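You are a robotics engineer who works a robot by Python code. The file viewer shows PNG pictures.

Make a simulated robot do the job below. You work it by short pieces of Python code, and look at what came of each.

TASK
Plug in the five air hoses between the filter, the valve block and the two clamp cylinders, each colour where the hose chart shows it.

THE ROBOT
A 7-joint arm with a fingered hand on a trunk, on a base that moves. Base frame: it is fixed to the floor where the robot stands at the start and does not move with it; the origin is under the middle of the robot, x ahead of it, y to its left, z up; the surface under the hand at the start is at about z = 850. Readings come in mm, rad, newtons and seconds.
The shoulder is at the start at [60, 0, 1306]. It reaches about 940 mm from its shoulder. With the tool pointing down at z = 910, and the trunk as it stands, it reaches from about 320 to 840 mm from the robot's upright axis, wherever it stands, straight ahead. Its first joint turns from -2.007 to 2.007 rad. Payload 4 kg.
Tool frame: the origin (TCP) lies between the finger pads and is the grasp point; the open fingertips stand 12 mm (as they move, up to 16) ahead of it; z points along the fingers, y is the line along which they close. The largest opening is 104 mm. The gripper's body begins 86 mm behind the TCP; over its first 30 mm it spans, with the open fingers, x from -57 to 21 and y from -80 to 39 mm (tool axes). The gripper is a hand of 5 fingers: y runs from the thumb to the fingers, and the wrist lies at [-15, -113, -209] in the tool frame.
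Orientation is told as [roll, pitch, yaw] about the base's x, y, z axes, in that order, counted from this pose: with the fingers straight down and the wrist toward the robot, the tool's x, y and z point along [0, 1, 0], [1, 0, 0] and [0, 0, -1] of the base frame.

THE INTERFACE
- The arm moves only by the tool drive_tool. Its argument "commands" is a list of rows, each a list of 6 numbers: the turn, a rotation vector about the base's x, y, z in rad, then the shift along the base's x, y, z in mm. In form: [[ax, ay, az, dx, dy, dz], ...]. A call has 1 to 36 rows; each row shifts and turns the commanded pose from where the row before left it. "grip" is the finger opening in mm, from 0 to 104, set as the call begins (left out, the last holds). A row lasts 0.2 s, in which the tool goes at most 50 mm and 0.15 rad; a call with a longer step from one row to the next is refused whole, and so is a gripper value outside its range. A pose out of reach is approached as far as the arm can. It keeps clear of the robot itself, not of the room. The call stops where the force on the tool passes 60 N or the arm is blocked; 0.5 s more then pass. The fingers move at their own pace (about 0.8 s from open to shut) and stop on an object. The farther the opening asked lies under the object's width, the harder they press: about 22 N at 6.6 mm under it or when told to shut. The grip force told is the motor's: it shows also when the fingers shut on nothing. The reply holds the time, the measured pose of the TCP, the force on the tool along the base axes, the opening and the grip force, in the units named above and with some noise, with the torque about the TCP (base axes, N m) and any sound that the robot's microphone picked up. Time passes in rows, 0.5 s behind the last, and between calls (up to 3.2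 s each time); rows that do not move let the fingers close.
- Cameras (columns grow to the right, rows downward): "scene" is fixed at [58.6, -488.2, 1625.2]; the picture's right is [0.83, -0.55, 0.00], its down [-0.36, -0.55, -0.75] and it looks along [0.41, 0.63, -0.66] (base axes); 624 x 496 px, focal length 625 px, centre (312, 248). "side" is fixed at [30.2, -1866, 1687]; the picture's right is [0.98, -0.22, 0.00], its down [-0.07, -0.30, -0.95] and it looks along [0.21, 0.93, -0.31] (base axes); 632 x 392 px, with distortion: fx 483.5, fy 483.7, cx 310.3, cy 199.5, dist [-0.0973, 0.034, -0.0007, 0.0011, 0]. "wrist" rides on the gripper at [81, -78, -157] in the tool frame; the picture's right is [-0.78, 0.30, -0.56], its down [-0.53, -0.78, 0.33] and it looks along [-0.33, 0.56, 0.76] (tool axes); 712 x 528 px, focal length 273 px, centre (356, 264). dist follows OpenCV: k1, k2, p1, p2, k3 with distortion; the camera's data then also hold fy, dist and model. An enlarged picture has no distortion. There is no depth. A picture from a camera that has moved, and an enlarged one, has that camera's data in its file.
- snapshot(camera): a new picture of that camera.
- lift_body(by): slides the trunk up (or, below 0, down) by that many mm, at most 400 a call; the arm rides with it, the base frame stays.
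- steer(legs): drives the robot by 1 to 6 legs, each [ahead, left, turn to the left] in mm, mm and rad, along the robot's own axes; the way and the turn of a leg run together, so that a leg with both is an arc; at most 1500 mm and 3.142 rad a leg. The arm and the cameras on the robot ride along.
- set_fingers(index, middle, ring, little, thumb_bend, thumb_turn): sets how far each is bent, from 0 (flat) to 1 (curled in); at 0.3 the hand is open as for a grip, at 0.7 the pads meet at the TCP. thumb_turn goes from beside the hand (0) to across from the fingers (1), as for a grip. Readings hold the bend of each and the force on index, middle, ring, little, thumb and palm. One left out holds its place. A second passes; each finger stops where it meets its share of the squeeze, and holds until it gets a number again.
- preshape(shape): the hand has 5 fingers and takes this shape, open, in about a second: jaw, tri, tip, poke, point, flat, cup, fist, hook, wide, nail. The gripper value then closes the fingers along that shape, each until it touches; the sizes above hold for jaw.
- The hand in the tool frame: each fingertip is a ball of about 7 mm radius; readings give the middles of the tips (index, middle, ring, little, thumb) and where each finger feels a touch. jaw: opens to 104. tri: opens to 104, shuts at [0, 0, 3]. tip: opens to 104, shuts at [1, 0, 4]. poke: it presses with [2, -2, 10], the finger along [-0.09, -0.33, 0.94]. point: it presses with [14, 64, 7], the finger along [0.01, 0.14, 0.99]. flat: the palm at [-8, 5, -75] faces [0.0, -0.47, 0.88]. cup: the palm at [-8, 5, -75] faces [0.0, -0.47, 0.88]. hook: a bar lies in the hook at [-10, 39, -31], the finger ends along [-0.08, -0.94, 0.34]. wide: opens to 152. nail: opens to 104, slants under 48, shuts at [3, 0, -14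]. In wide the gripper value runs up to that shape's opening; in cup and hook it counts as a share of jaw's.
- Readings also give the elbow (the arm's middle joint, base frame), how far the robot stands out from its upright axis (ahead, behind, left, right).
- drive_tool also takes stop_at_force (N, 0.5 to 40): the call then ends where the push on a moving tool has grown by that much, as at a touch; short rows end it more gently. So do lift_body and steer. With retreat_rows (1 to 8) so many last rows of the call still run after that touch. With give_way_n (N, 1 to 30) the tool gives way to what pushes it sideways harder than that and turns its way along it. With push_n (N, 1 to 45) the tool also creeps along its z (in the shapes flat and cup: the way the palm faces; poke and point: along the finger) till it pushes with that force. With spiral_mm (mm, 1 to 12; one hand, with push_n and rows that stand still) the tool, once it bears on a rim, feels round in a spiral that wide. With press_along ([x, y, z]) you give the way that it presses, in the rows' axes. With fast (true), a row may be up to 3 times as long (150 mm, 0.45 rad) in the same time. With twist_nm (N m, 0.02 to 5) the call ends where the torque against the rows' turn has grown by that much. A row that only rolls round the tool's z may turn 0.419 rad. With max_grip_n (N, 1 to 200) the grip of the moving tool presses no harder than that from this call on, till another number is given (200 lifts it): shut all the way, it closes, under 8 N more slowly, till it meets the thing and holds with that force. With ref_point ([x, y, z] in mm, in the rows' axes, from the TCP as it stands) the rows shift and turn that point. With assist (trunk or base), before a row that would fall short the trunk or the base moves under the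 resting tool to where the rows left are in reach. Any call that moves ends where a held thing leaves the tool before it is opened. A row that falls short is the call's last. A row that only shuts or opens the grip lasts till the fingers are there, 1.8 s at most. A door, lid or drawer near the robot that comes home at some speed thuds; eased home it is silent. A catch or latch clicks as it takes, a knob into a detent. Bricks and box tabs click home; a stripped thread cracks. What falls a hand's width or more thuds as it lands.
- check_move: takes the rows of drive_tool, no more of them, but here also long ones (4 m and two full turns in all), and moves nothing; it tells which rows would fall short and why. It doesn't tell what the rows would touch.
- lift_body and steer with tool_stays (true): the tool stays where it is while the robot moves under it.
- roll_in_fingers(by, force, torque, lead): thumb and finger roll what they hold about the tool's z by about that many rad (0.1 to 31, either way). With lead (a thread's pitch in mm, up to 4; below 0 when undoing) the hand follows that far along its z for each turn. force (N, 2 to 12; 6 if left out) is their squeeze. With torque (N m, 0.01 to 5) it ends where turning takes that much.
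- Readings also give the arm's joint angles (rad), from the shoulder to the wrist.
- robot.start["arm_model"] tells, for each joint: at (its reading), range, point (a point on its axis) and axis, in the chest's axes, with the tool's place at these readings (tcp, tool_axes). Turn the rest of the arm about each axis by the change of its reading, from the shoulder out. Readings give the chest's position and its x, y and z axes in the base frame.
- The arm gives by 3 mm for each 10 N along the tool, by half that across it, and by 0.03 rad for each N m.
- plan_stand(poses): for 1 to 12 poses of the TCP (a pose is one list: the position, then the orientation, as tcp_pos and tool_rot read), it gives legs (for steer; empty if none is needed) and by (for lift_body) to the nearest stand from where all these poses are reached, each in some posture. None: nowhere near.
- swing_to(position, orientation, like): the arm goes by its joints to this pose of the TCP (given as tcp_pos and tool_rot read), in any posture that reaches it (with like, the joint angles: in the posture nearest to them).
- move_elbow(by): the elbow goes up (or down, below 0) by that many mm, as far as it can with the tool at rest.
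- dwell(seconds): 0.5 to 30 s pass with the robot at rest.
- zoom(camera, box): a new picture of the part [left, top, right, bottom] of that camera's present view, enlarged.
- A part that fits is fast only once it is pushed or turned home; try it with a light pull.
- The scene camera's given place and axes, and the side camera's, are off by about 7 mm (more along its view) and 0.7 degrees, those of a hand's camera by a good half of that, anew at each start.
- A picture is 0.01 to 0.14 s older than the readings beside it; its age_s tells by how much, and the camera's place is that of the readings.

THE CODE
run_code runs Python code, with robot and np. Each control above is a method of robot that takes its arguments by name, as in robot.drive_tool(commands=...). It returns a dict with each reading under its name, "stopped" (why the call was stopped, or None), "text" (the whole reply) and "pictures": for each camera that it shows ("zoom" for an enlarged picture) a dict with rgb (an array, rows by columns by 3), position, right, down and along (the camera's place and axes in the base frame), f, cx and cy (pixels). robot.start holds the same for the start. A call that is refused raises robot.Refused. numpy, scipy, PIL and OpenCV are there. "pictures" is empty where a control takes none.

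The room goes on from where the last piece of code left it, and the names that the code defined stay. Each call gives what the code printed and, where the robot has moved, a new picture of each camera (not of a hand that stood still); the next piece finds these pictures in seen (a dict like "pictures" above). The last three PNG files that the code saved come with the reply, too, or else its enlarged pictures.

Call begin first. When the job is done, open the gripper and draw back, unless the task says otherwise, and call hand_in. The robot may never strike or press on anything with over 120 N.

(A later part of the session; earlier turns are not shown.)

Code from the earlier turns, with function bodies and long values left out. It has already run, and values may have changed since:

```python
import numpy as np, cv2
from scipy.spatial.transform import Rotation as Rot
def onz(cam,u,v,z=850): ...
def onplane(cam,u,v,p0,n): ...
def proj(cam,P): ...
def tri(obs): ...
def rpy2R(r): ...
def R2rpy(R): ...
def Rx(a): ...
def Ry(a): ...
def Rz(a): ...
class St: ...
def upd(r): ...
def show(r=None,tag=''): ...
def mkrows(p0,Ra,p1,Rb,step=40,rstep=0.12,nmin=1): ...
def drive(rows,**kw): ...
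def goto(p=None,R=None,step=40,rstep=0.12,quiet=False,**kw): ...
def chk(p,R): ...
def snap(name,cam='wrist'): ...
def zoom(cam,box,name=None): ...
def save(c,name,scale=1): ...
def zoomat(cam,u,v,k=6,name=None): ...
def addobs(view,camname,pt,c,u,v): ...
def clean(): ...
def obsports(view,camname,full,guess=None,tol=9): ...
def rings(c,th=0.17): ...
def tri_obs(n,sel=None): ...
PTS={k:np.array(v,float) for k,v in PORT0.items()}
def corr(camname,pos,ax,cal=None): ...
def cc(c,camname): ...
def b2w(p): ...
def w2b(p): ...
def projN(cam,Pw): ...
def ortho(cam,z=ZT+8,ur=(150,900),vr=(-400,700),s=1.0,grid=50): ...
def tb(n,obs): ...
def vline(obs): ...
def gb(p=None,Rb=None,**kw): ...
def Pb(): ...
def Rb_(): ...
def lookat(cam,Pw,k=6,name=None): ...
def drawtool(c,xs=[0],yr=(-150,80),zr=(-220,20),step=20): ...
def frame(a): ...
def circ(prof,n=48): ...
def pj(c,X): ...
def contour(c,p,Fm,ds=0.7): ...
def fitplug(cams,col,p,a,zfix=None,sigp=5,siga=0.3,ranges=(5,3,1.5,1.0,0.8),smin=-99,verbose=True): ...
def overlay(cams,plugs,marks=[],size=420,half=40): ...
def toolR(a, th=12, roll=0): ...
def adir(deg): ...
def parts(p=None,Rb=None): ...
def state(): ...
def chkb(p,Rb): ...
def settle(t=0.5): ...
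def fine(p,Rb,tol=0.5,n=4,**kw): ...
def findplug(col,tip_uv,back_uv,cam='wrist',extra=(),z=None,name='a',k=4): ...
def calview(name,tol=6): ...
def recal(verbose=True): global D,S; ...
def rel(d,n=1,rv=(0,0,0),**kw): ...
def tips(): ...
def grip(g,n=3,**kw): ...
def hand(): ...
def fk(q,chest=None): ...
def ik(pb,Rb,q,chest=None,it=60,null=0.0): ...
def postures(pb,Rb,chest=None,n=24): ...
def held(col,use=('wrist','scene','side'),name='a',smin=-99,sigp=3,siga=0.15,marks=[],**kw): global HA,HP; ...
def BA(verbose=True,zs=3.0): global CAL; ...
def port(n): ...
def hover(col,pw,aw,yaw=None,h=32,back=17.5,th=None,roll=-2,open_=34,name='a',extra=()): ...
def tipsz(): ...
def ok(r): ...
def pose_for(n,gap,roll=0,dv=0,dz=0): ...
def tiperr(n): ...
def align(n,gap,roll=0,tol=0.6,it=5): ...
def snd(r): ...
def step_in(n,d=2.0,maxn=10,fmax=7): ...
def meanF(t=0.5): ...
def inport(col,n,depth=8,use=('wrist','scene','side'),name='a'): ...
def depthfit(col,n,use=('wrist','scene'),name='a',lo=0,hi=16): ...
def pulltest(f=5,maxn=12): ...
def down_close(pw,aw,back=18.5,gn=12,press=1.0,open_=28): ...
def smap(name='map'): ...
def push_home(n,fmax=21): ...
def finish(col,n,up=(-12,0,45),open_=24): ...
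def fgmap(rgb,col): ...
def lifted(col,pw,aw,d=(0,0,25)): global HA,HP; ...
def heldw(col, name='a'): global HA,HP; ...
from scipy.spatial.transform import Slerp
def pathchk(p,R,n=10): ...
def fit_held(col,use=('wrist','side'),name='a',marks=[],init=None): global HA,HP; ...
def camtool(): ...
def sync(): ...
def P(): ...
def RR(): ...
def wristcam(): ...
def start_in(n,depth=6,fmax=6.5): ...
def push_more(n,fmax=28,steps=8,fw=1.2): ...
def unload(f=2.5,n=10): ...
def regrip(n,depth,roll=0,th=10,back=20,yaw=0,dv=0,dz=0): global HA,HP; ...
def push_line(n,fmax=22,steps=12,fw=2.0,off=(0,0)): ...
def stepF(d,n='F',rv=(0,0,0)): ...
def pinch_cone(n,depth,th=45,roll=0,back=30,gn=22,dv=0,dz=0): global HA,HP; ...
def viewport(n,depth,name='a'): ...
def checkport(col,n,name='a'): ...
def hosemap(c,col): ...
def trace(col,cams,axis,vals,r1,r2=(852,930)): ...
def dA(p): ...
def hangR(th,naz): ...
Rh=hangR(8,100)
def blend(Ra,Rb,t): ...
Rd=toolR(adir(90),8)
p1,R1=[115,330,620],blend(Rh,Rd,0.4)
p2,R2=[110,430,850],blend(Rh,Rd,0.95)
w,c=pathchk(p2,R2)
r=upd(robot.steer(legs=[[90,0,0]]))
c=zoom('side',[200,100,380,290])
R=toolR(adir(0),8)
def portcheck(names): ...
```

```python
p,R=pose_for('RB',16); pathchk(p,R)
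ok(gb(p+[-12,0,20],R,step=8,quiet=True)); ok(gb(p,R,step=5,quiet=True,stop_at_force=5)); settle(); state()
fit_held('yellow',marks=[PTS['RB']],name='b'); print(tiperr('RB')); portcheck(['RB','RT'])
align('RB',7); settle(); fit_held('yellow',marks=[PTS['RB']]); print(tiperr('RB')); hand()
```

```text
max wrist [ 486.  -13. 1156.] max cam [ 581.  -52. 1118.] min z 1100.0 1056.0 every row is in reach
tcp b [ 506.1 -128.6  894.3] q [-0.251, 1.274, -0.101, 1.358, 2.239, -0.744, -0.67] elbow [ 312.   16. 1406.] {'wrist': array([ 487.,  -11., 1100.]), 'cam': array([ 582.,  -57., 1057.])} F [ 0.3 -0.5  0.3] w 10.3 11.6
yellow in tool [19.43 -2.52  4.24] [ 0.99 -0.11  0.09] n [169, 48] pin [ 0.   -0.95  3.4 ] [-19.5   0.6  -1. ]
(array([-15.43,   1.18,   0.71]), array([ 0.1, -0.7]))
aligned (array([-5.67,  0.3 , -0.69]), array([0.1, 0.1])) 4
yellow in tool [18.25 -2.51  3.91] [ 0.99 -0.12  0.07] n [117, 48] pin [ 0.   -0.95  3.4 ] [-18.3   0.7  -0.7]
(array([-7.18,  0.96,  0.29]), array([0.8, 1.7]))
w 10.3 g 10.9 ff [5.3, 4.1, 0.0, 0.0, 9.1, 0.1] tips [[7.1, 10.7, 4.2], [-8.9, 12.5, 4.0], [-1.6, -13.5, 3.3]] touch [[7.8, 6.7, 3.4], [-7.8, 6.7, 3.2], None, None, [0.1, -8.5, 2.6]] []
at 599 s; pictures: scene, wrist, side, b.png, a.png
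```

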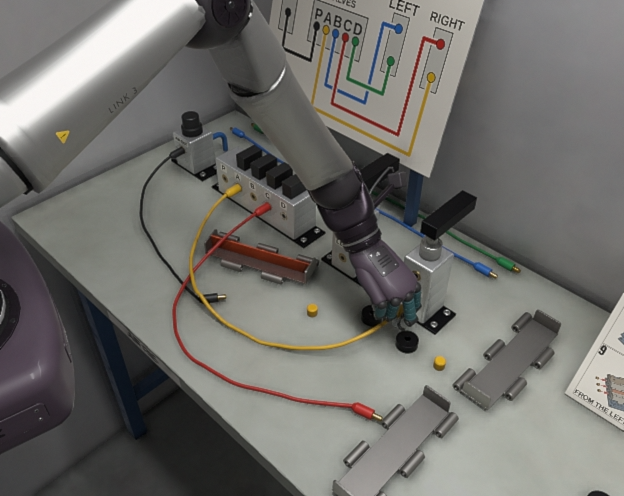

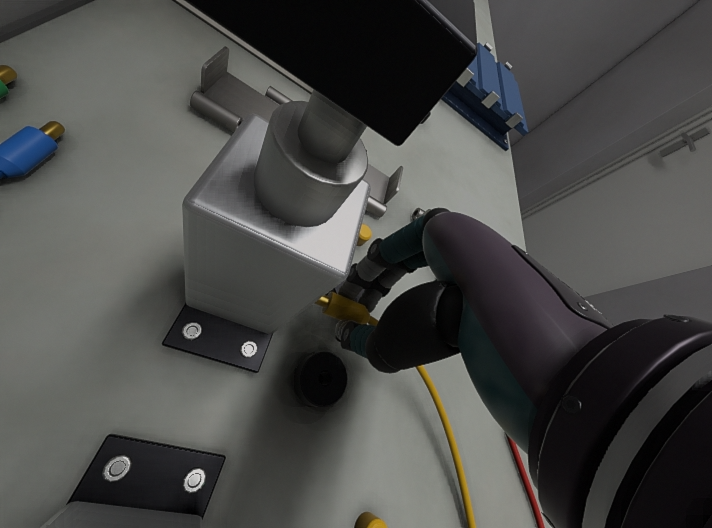

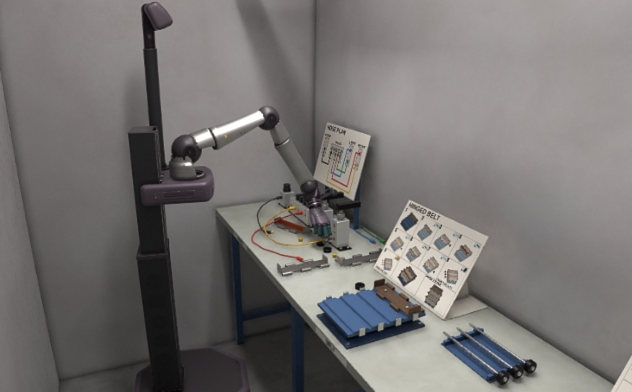

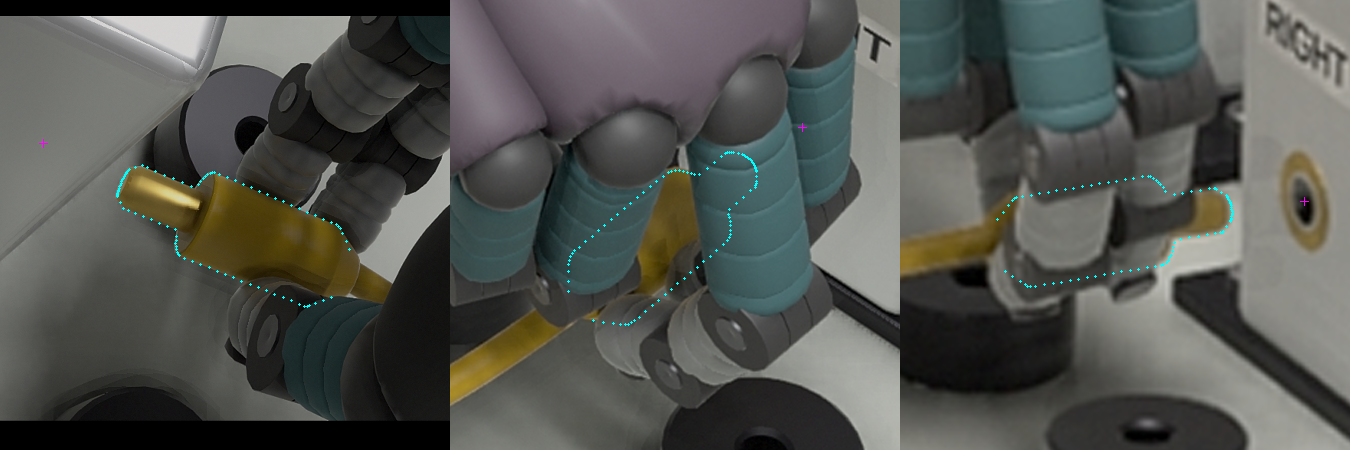

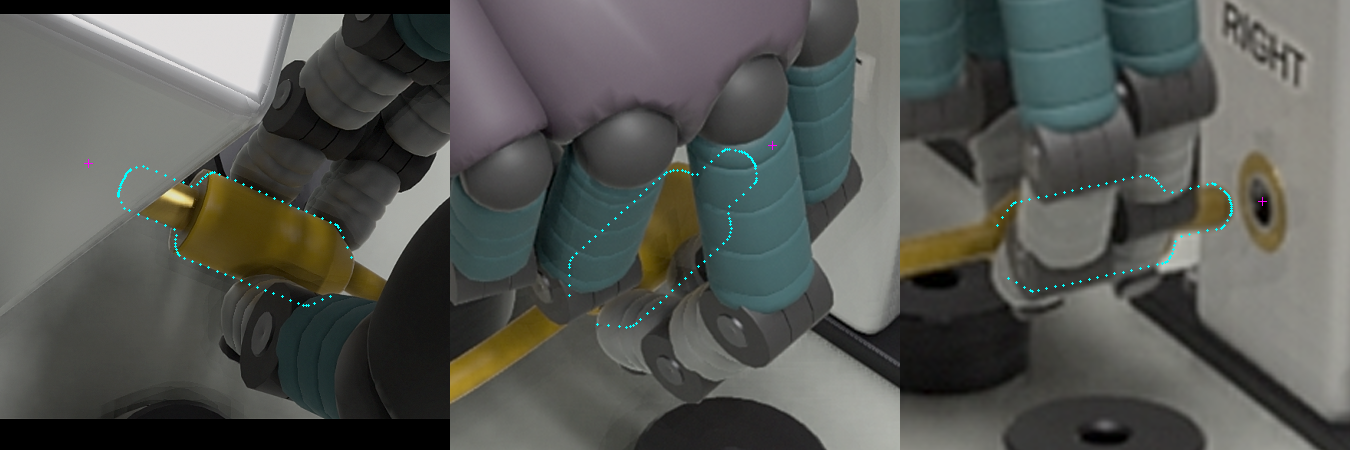

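```python
OFF=np.array([0,-1.0,0.2])
def port(n): return w2b(PTS[n])+OFF
HP=np.array([19.43,-2.52,4.2]); HA=np.array([.99,-.11,.09]); HA/=np.linalg.norm(HA)
def insert(n,fmax=20):
    if not start_in(n): print('did not enter'); return False
    grip(0,3,max_grip_n=22); hand()
    return push_line(n,fmax)
print(insert('RB')); hand(); state(); viewport('RB',13.5)
```

```text
in [-4.97  1.47  0.34] F [-0.  -0.1 -0.4]  
 in [-3.66  1.53 -0.82] F [-0.1  0.4 -0.2]  
 in [-3.56  0.89 -0.45] F [-0.2 -0.3 -0.8]  
 in [ 0.37 -1.27 -0.01] F [ 0.3  0.6 -0.6]  
 in [ 0.19 -0.31  0.66] F [-0.3 -0.2 -0.1]  
 in [ 1.85 -0.27  0.77] F [ 0.   0.2 -0.4]  
 in [ 3.47 -1.72  0.42] F [-1.9  0.1 -0.1]  
 in [ 5.83 -1.02  0.26] F [-4.1  0.1  0.1]  
 in [ 8.3  -0.53  0.82] F [-4.4  0.1  0.2]  
w 10.1 g 21.6 ff [11.3, 12.7, 0.1, 0.0, 21.2, 0.1] tips [[7.1, 10.7, 4.2], [-8.1, 11.9, 2.9], [-0.9, -12.6, 2.7]] touch [[6.8, 7.1, 3.9], [-6.3, 8.6, 3.5], None, None, [0.3, -7.9, 2.4]] []
 push [ 8.26 -0.49  0.59] F [-6.2  0.  -0.1] w 9.4 [11.5, 13.5, 21.6] tipx [7.1, -8.1, -0.9]  
 push [ 9.79 -1.25 -1.31] F [-7.5 -0.3  0.4] w 9.3 [11.2, 12.7, 21.2] tipx [7.1, -8.1, -0.9]  
 push [11.56 -0.61 -1.3 ] F [-10.   -0.2   0.5] w 9.3 [10.4, 12.0, 20.2] tipx [7.1, -9.2, -2.5]  
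 push [11.31 -1.47 -0.86] F [-11.3   0.2  -0.4] w 9.3 [10.0, 12.2, 20.4] tipx [7.1, -9.2, -2.5]  
 push [11.97 -1.82 -0.77] F [-15.2   0.2  -0.2] w 9.2 [10.6, 13.0, 21.0] tipx [7.1, -9.2, -2.5]  
 push [14.99 -0.12 -0.97] F [-12.8  -0.5  -1.1] w 9.1 [11.4, 12.2, 20.3] tipx [7.1, -9.2, -0.4] {'heard': 'snap'} 
True
w 9.1 g 21.9 ff [11.4, 12.2, 0.1, 0.0, 20.3, 0.1] tips [[7.1, 10.7, 4.2], [-9.2, 12.4, 4.1], [-0.4, -12.4, 3.0]] touch [[7.6, 7.1, 4.1], [-8.3, 7.8, 2.9], None, None, [-1.2, -8.1, 2.1]] ['heard: snap']
tcp b [ 536.5 -130.7  892.5] q [-0.216, 1.325, -0.058, 1.216, 2.255, -0.819, -0.74] elbow [ 319.    5. 1390.] {'wrist': array([ 517.,  -13., 1098.]), 'cam': array([ 612.,  -60., 1055.])} F [-12.8  -1.2  -0.7] w 9.1 21.9
at 613 s; pictures: scene, wrist, side, a.png
```

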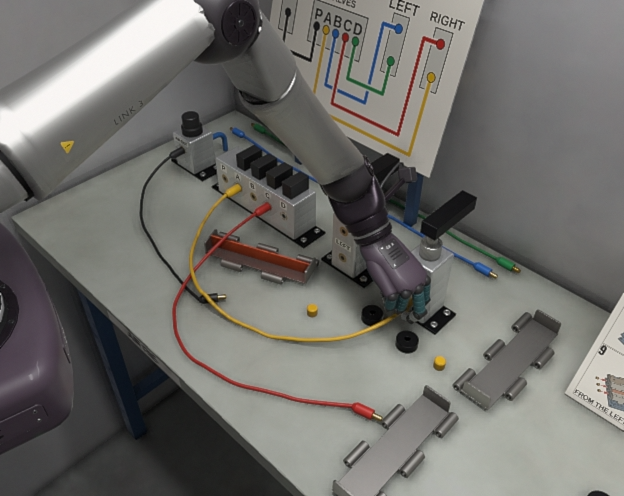

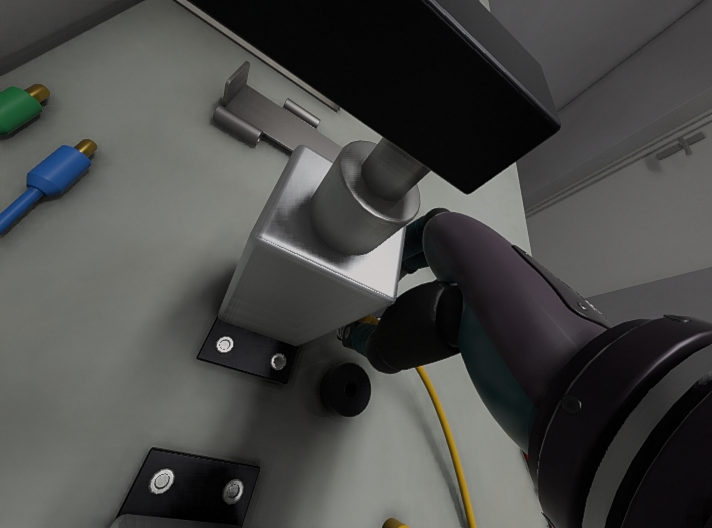

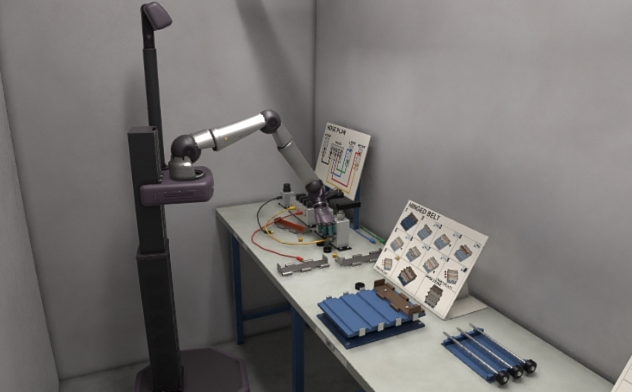

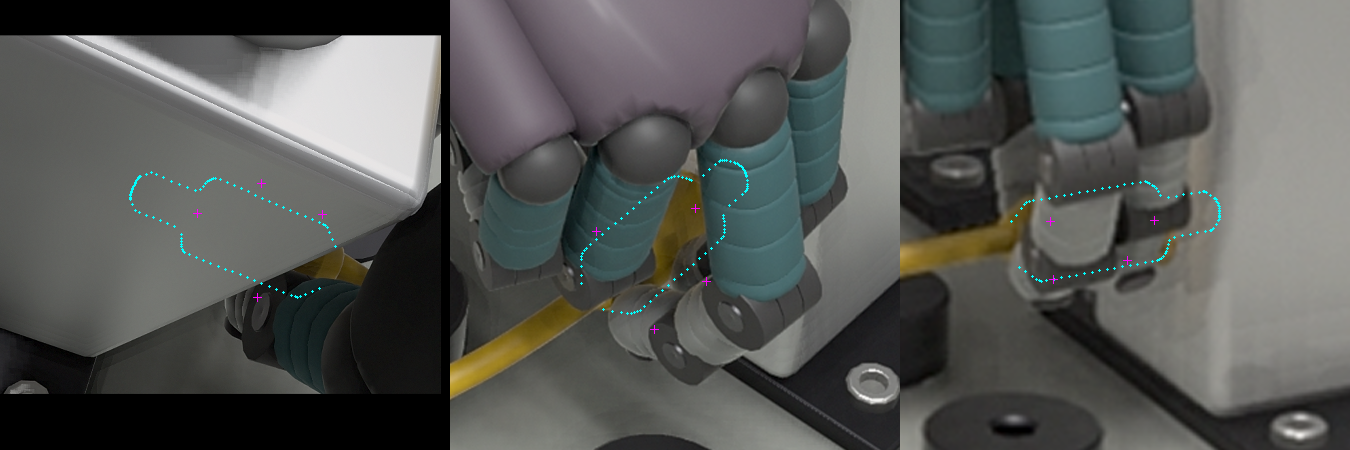

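```python
finish('yellow','RB',up=(-25,0,50)); ok(gb([440,-130,1000],toolR(adir(0),8),step=20,quiet=True)); settle()
checkport('yellow','RB','b')
c=lookat('scene',b2w([368,-200,858]))
pr=b2w([370,-205,858.4]); ar=b2w(adir(-78))
pr,ar=fitplug([c,lookat('side',pr)],'red',pr,ar,zfix=858.4,ranges=(8,5,3,1.5,1))
ab=w2b(ar); yaw=np.degrees(np.arctan2(ab[1],ab[0])); print(yaw)
R=toolR(adir(yaw),8,-2); p=w2b(pr)-18.5*ab+[0,0,130]
w,c=pathchk(p,R); postures(p-[0,0,125],R,n=10)
```

```text
pull [ 535.71 -129.28  892.27] [-8.4 -1.4 -2.2] [] 
 pull [ 533.97 -129.29  893.88] [-6.6 -2.  -1.5] [] 
 pull [ 532.98 -130.32  893.06] [-3.7 -2.7 -3. ] [] 
 pull [ 534.06 -129.11  892.64] [-1.3 -2.6 -2.1] [] 
 pull [ 534.01 -129.09  892.75] [ 0.4 -2.4 -3. ] [] 
 pull [ 533.61 -130.41  892.18] [ 2.  -1.1 -1.8] [] 
 pull [ 533.48 -130.37  892.18] [ 3.9 -1.1 -2.4] [] 
 pull [ 533.86 -129.43  892.12] [ 5.5 -0.6 -2.4] [] 
red bench p [ 369.22 -206.95  858.15] axis [ 0.25 -0.97  0.  ] n [167, 99] med 0.16
-75.43090630788807
max wrist [ 470.  -17. 1204.] max cam [ 504.  -52. 1166.] min z 1189.0 1152.0 every row is in reach
  q [-0.6   1.75 -1.07  1.3   0.9   1.27  2.26] elbow [ 299.  134. 1240.] margin 0.73
  q [ 0.48  1.53  0.71  1.3  -1.21  1.46 -2.92] elbow [ 249. -218. 1316.] margin 0.08
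  q [-0.65  1.87 -1.23  1.3  -2.05 -1.38 -0.95] elbow [ 283.  147. 1199.] margin 0.62
  q [ 0.44  1.5   0.64  1.3   2.   -1.42  0.2 ] elbow [ 257. -207. 1326.] margin 0.59
at 627 s; pictures: scene, wrist, side, b.png
```

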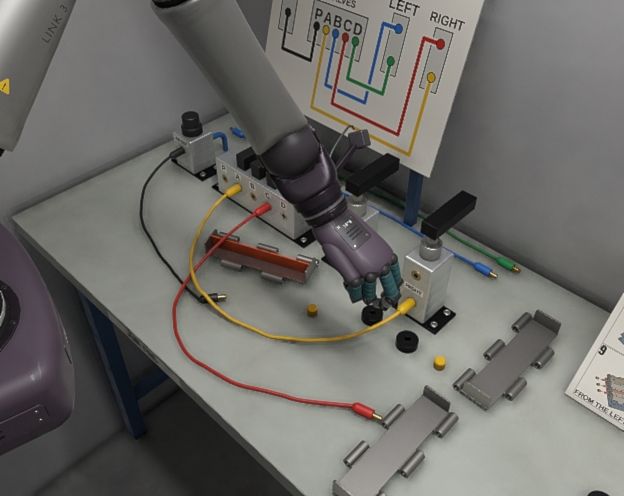

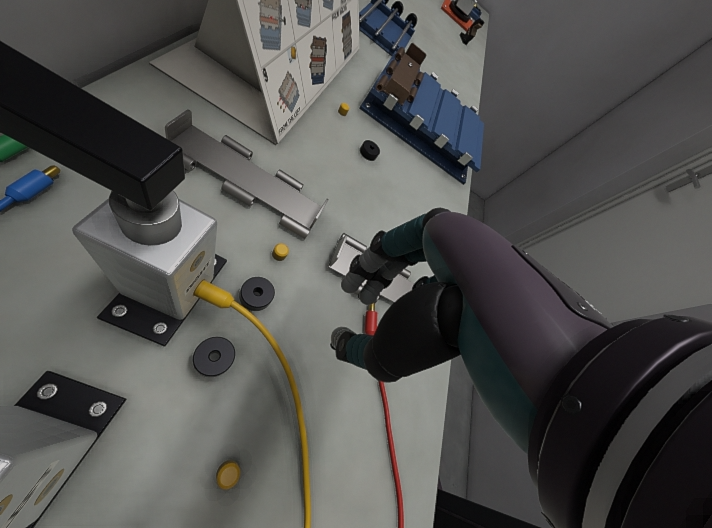

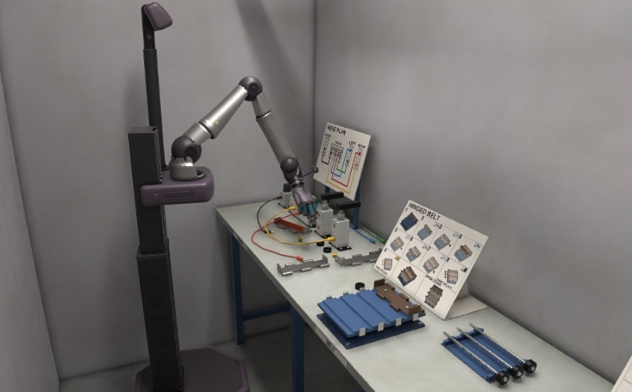

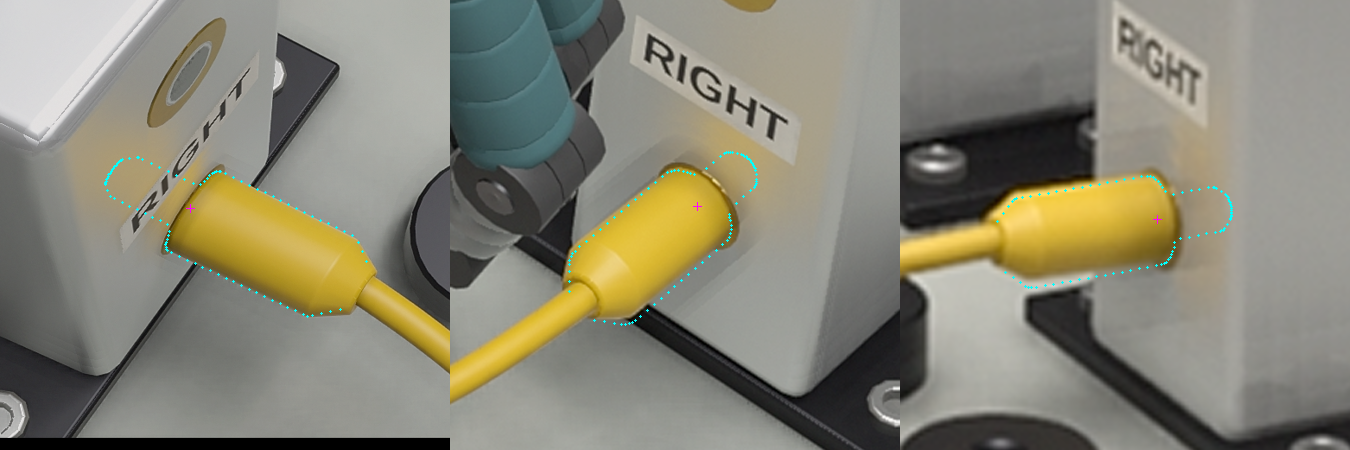

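```python
ok(gb(p,R,step=20,rstep=0.1,quiet=True)); state()
pr,ar=hover('red',pr,ar,back=18.5,open_=30)
```

```text
tcp b [ 363.9 -191.6  989.3] q [0.143, 1.049, 0.159, 1.496, 2.566, -1.251, -0.08] elbow [ 261. -102. 1477.] {'wrist': array([ 468., -118., 1191.]), 'cam': array([ 459., -227., 1154.])} F [ 0.4  0.1 -0.1] w 25.7 0.1
red bench p [ 369.26 -209.2   858.14] axis [ 0.27 -0.96  0.  ] n [154] med 0.09
tcp b [ 365.  -189.7  889.6] q [0.157, 1.299, 0.192, 1.353, 2.482, -1.185, 0.002] elbow [ 292. -121. 1396.] {'wrist': array([ 470., -117., 1091.]), 'cam': array([ 460., -225., 1054.])} F [ 0.  -0.7 -0.5] w 30.8 0.0
at 637 s; pictures: scene, wrist, side, a.png
```

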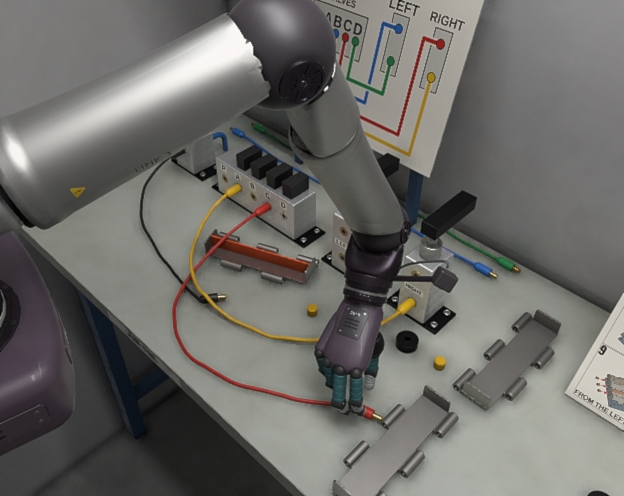

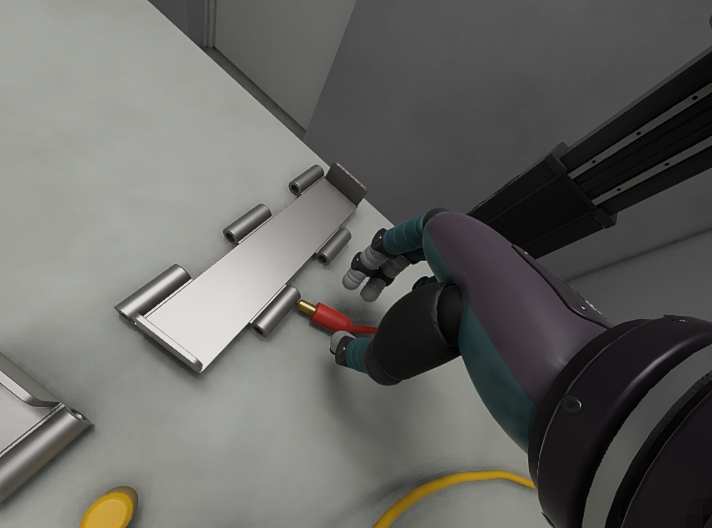

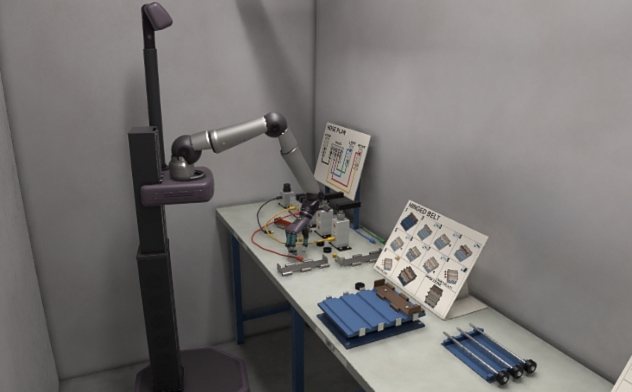

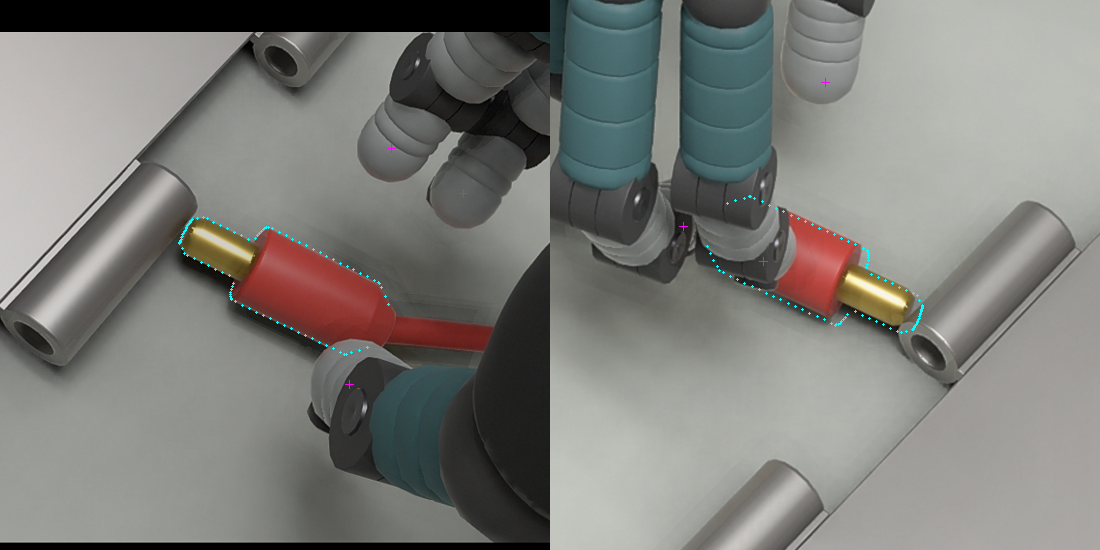

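```python
def lifted(col,pw,aw,d=(0,0,25)):
    global HP,HA
    HP=RR().T@(pw-P()); HA=RR().T@aw; HP[1]=-2.5; HP[2]=6.3
    ok(rel(d,5)); settle(); heldw(col); hand()
if down_close(pr,ar):
    lifted('red',pr,ar,(0,6,30))
    ok(gb([385,-175,990],toolR(adir(-60),8),step=10,rstep=0.07,quiet=True))
    ok(gb([450,-140,990],toolR(adir(0),8),step=8,rstep=0.08,quiet=True)); settle(); hand(); state()
    portcheck(['RT','LT','LB']); fit_held('red',name='b')
```

```text
touch True [ 364.55 -192.04  862.35] want [ 364.36 -191.36  858.14] tips z [860.1 858.4 858.1] [0.0, 0.6, 0.0, 0.0, 0.0, 0.1] [0.2, 0.4, 0.5]
press [ 364.49 -192.11  862.17] [859.9 858.2 857.9] [0.1, 2.0, 0.1, 0.0, 0.0, 0.0] [0.3, -0.2, 1.7]
along err 0.756120181920661
w 12.1 g 11.7 ff [5.8, 7.6, 0.0, 0.0, 10.8, 0.0] tips [[8.5, 10.6, 4.0], [-9.1, 11.8, 3.0], [-0.1, -14.9, 2.6]] touch [[8.5, 6.0, 5.0], [-9.4, 8.2, 6.0], None, None, [-0.6, -8.9, 3.3]] []
[ 364.24 -191.59  861.77] [859.4 857.9 858.7] [-0.4, -0.3, 4.4]
in tool [16.95 -3.47  6.3 ] [ 0.98 -0.05  0.18]
w 10.3 g 8.8 ff [4.2, 3.5, 0.0, 0.1, 7.8, 0.0] tips [[9.2, 9.7, 3.9], [-9.0, 12.3, 3.9], [-0.1, -14.9, 2.6]] touch [[8.5, 4.2, 6.4], [-8.1, 6.1, 2.9], None, None, [0.2, -9.3, 2.8]] []
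w 10.3 g 8.2 ff [4.0, 3.5, 0.0, 0.0, 7.7, 0.0] tips [[9.2, 9.7, 3.9], [-9.0, 12.3, 3.9], [-0.1, -14.9, 2.6]] touch [[7.9, 5.5, 4.9], [-7.6, 5.6, 3.6], None, None, [0.1, -9.8, 3.5]] []
tcp b [ 451.4 -139.2  990.3] q [0.024, 0.934, 0.206, 1.785, 1.745, -0.796, -0.429] elbow [ 252.  -64. 1510.] {'wrist': array([ 407.,  -26., 1195.]), 'cam': array([ 509.,  -62., 1158.])} F [-0.1  0.3 -0.8] w 10.3 8.2
red in tool [16.52 -3.34  6.74] [ 0.98 -0.06  0.16] n [173, 48] pin [ 0.   -1.95  3.4 ] [-16.9  -0.4   0.6]
at 653 s; pictures: scene, wrist, side, a.png, b.png
```

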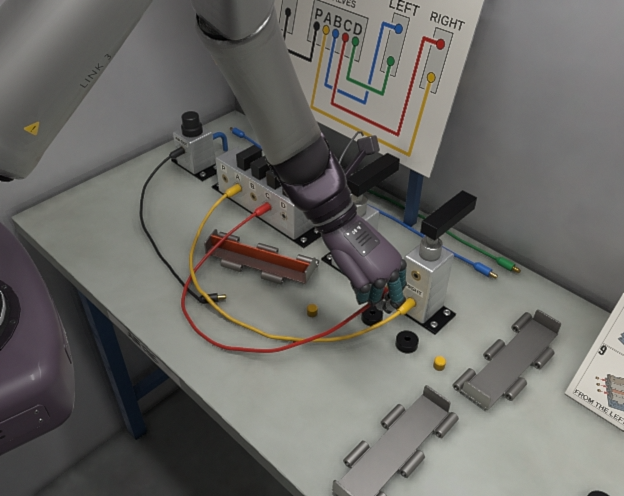

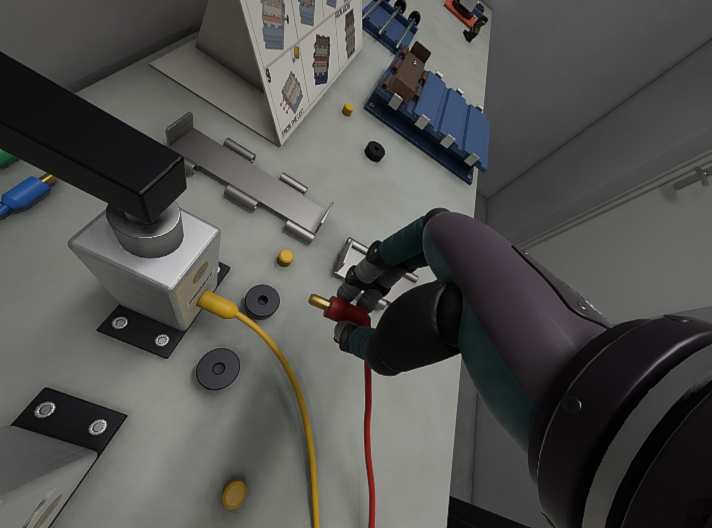

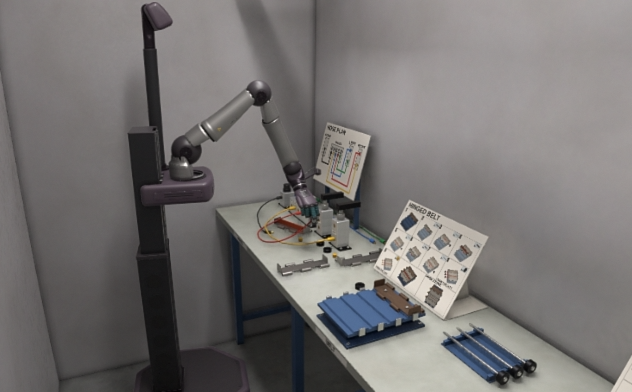

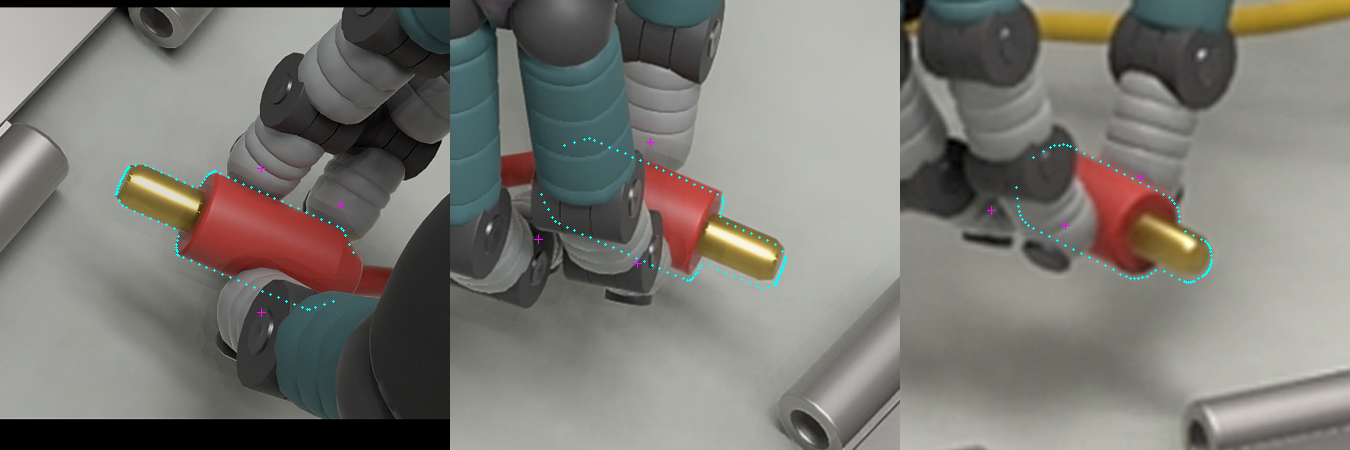

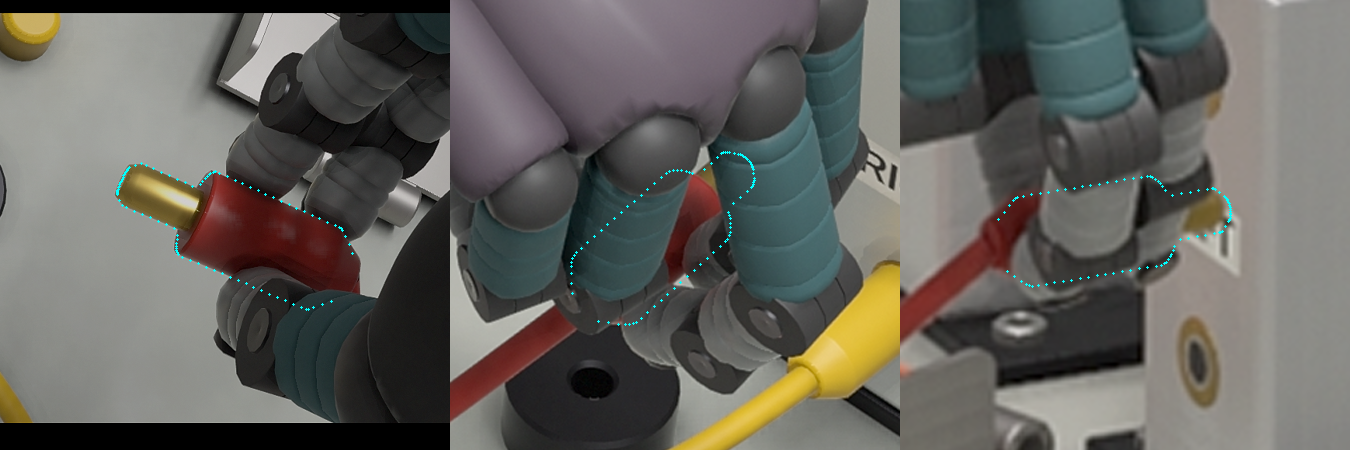

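```python
p,R=pose_for('RT',18); pathchk(p,R)
ok(gb(p+[-10,0,8],R,step=8,quiet=True)); ok(gb(p,R,step=5,quiet=True,stop_at_force=5)); settle(); state()
fit_held('red',marks=[PTS['RT']],name='b'); print(tiperr('RT'))
align('RT',9); settle(); fit_held('red',marks=[PTS['RT']]); print(tiperr('RT')); hand()
```

```text
max wrist [ 464.  -17. 1195.] max cam [ 565.  -58. 1158.] min z 1159.0 1123.0 every row is in reach
tcp b [ 504.1 -133.5  956.5] q [-0.007, 1.096, 0.222, 1.55, 1.805, -0.86, -0.461] elbow [ 281.  -61. 1462.] {'wrist': array([ 460.,  -18., 1160.]), 'cam': array([ 562.,  -59., 1125.])} F [ 0.6 -0.6 -0.3] w 11.3 8.4
red in tool [16.49 -3.18  6.06] [ 0.99 -0.04  0.14] n [163, 48] pin [ 0.   -2.17  3.4 ] [-16.7  -0.4   0.2]
(array([-19.79,  -1.27,   2.81]), array([-1.4,  1.5]))
aligned (array([-8.74, -0.09,  0.07]), array([-0.2, -0.4])) 2
red in tool [16.46 -3.74  6.78] [ 0.98 -0.05  0.18] n [167, 48] pin [ 0.   -3.03  3.4 ] [-16.8   0.1   0.3]
(array([-8.14,  0.62, -0.96]), array([ 0.5, -2.5]))
w 10.7 g 8.3 ff [3.9, 3.8, 0.0, 0.1, 7.7, 0.1] tips [[8.9, 9.5, 3.5], [-9.3, 11.0, 2.5], [0.0, -16.3, 2.3]] touch [[7.6, 4.6, 4.8], [-8.2, 5.7, 3.1], None, None, [0.0, -9.0, 3.5]] []
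at 659 s; pictures: scene, wrist, side, b.png, a.png
```

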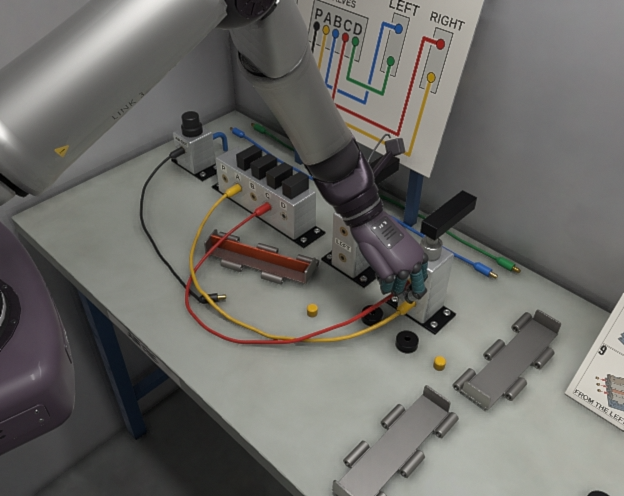

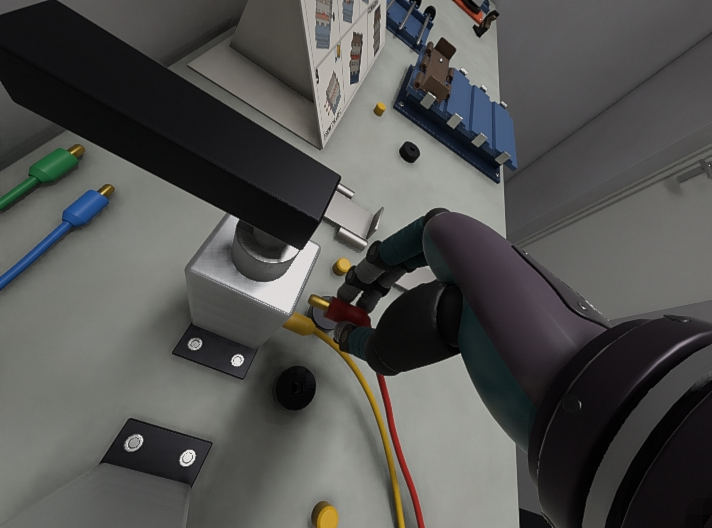

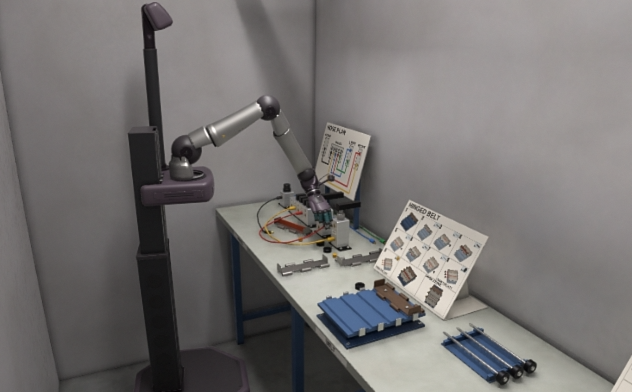

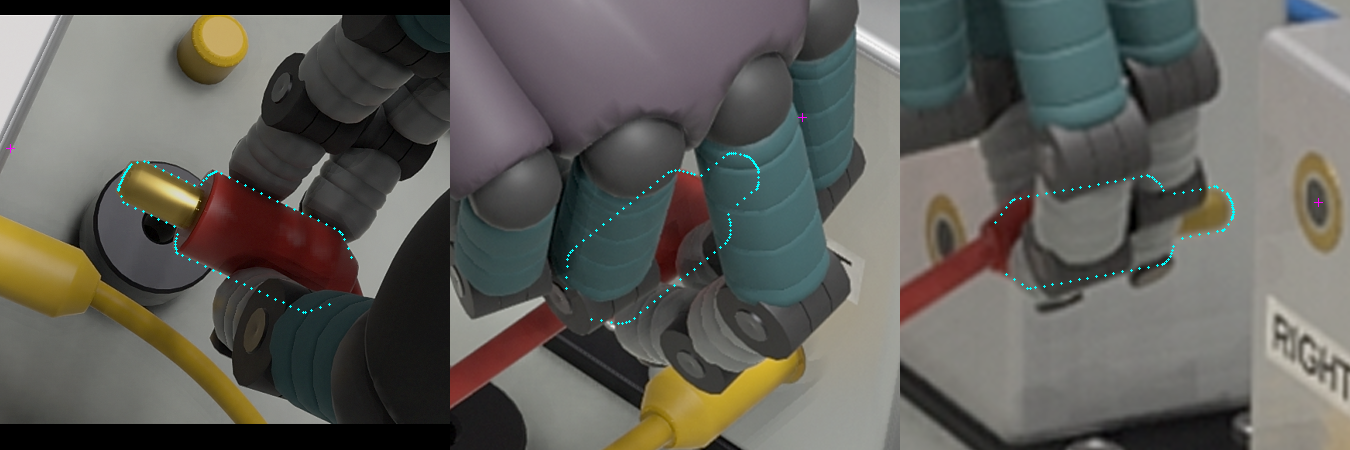

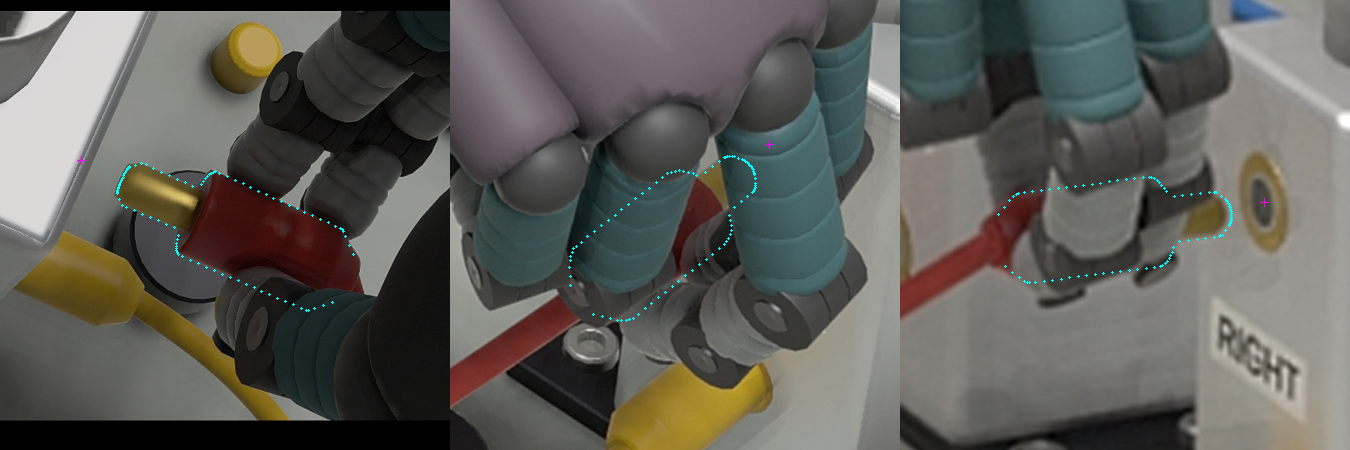

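```python
HP=np.array([16.5,-3.5,6.8]); HA=np.array([.99,-.05,.145]); HA/=np.linalg.norm(HA)
print(insert('RT')); hand(); state(); viewport('RT',13.5)
```

```text
in [-7.86  1.59 -1.63] F [ 0.1 -0.1 -0.3]  
 in [-5.36 -0.43  1.71] F [-0.2 -0.4 -0.2]  
 in [-4.55 -0.6   0.34] F [ 0.4 -0.2 -0.5]  
 in [-4.08 -0.8   0.44] F [-0.3 -0.2 -0.1]  
 in [-1.06  0.49 -0.6 ] F [-0.4  0.1  0.1]  
 in [ 0.89  0.63 -0.36] F [ 0.   0.  -0.5]  
 in [ 1.69  0.66 -0.46] F [-0.6 -0.1  0.3]  
 in [ 3.43  0.12 -0.48] F [-2.3 -0.5 -0.7]  
 in [ 5.41 -1.13 -0.5 ] F [-4.2 -0.6 -0.3]  
 in [5.78 0.44 0.06] F [-4.8 -0.6 -0.2]  
 in [ 8.5   0.22 -1.68] F [-5.1 -0.1  0.2]  
w 9.3 g 22.2 ff [10.2, 9.7, 0.0, 0.0, 19.9, 0.0] tips [[8.4, 9.1, 4.0], [-9.0, 10.9, 3.0], [-1.1, -15.0, 3.1]] touch [[7.4, 5.0, 5.4], [-9.0, 6.4, 3.1], None, None, [0.1, -10.1, 3.0]] []
 push [9.98 0.   0.16] F [-7.1  0.4 -0.1] w 8.8 [9.2, 9.7, 20.3] tipx [8.4, -9.0, -1.1]  
 push [10.14  0.43 -0.53] F [-10.5   0.1   0. ] w 8.4 [10.0, 10.1, 20.8] tipx [8.4, -9.5, -1.4]  
 push [10.91  0.38 -0.41] F [-13.2  -0.3   0.6] w 9.0 [10.2, 10.9, 21.7] tipx [8.4, -6.7, -1.0]  
 push [13.41  0.2   1.72] F [-15.    0.2   1. ] w 8.6 [11.4, 9.7, 21.3] tipx [8.9, -12.0, -2.1]  
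 push [13.67 -0.05 -0.96] F [-15.7   0.3   2.4] w 8.7 [11.4, 9.0, 20.8] tipx [8.5, -9.9, -2.1]  
 push [15.46  0.06 -0.13] F [-13.7   0.    1. ] w 8.7 [13.3, 8.8, 20.5] tipx [9.1, -9.9, -1.2] {'heard': 'snap'} 
True
w 8.7 g 21.9 ff [13.3, 8.8, 0.1, 0.0, 20.5, 0.0] tips [[9.1, 8.8, 3.8], [-9.9, 9.4, 3.4], [-1.2, -15.4, 3.0]] touch [[9.7, 5.3, 5.4], [-9.6, 5.4, 3.2], None, None, [-0.9, -9.2, 3.9]] ['heard: snap']
tcp b [ 539.4 -133.3  955.6] q [0.002, 1.171, 0.267, 1.367, 1.874, -0.937, -0.641] elbow [ 293.  -63. 1436.] {'wrist': array([ 502.,  -18., 1161.]), 'cam': array([ 602.,  -57., 1122.])} F [-14.2   0.8   1.4] w 8.7 21.9
at 676 s; pictures: scene, wrist, side, a.png
```

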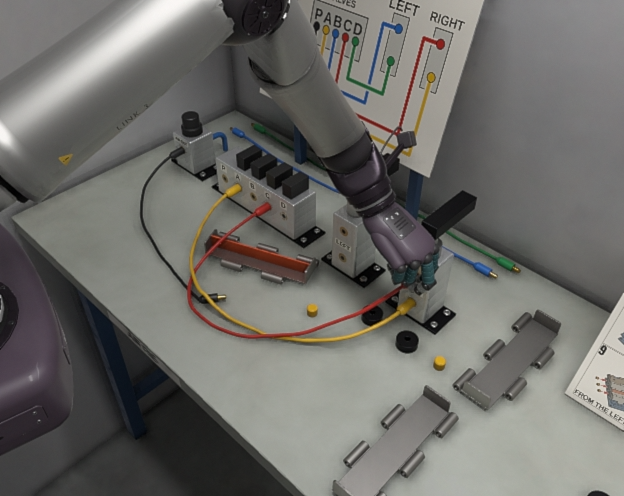

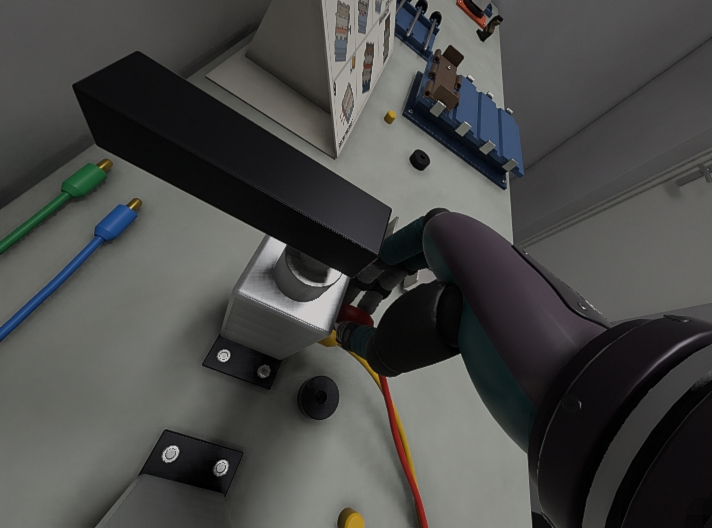

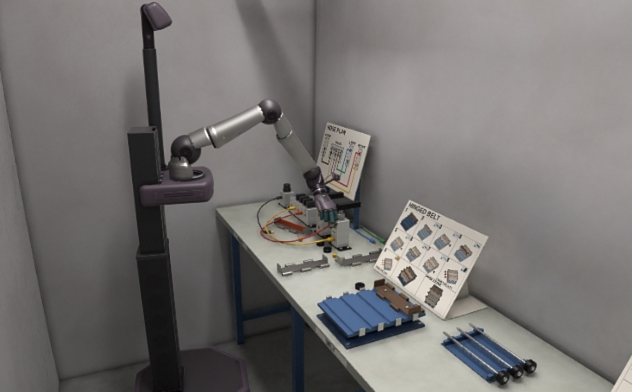

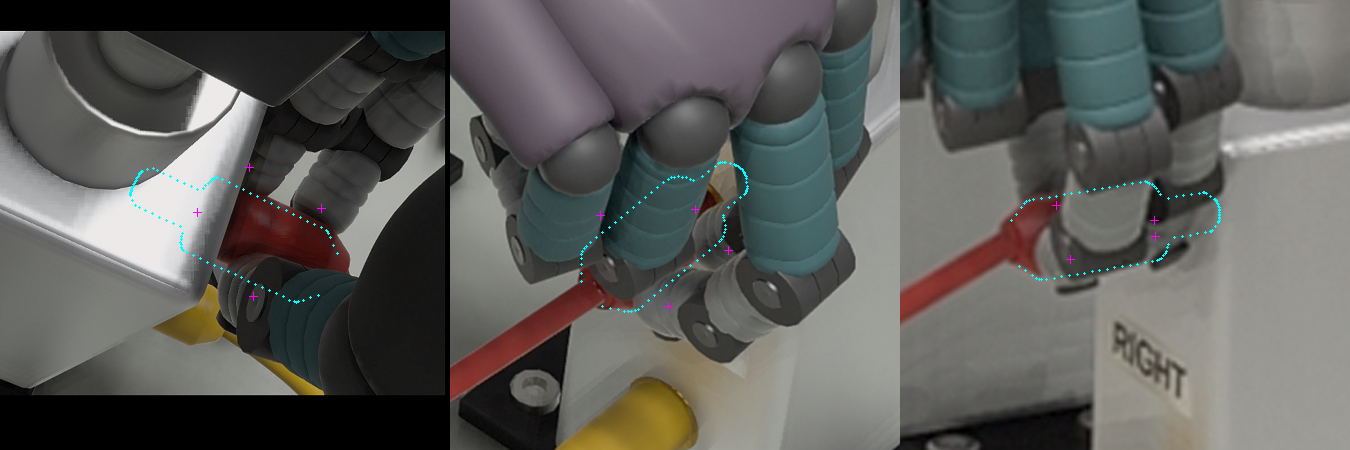

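```python
finish('red','RT',up=(-25,0,50)); ok(gb([440,-130,1060],toolR(adir(0),8),step=20,quiet=True)); settle()
checkport('red','RT','b')
ok(gb([400,250,1120],toolR(adir(45),15),step=25,quiet=True)); settle(); state(); smap()
save(lookat('scene',b2w([360,160,858]),4),'a')
```

```text
pull [ 541.13 -133.09  955.94] [-10.8   0.2   0. ] [] 
 pull [ 540.39 -133.95  955.01] [-7.6  0.9  1.1] [] 
 pull [ 539.02 -131.35  955.61] [-5.4  0.7  0.1] [] 
 pull [ 539.34 -132.47  956.08] [-1.1  0.6 -1.1] [] 
 pull [ 539.02 -132.34  956.49] [ 1.1  0.4 -2.4] [] 
 pull [ 534.98 -131.05  955.64] [-2.9  1.8  0. ] [] 
 pull [ 534.94 -130.92  955.69] [-1.9  1.3  0.3] [] 
 pull [ 534.79 -131.19  955.48] [0.6 1.2 0.8] [] 
 pull [ 535.26 -130.72  956.08] [ 4.2 -0.2 -1.1] [] 
 pull [ 535.09 -130.82  956.1 ] [ 5.6 -0.3  0.2] [] 
tcp b [ 398.5  249.3 1120.8] q [-0.48, 0.656, 0.611, 1.923, 1.738, -1.002, -0.492] elbow [ 180.   61. 1581.] {'wrist': array([ 270.,  280., 1319.]), 'cam': array([ 370.,  331., 1293.])} F [ 0.4 -0.5  0.5] w 24.1 0.0
at 695 s; pictures: scene, wrist, side, b.png, map.png, a.png
```

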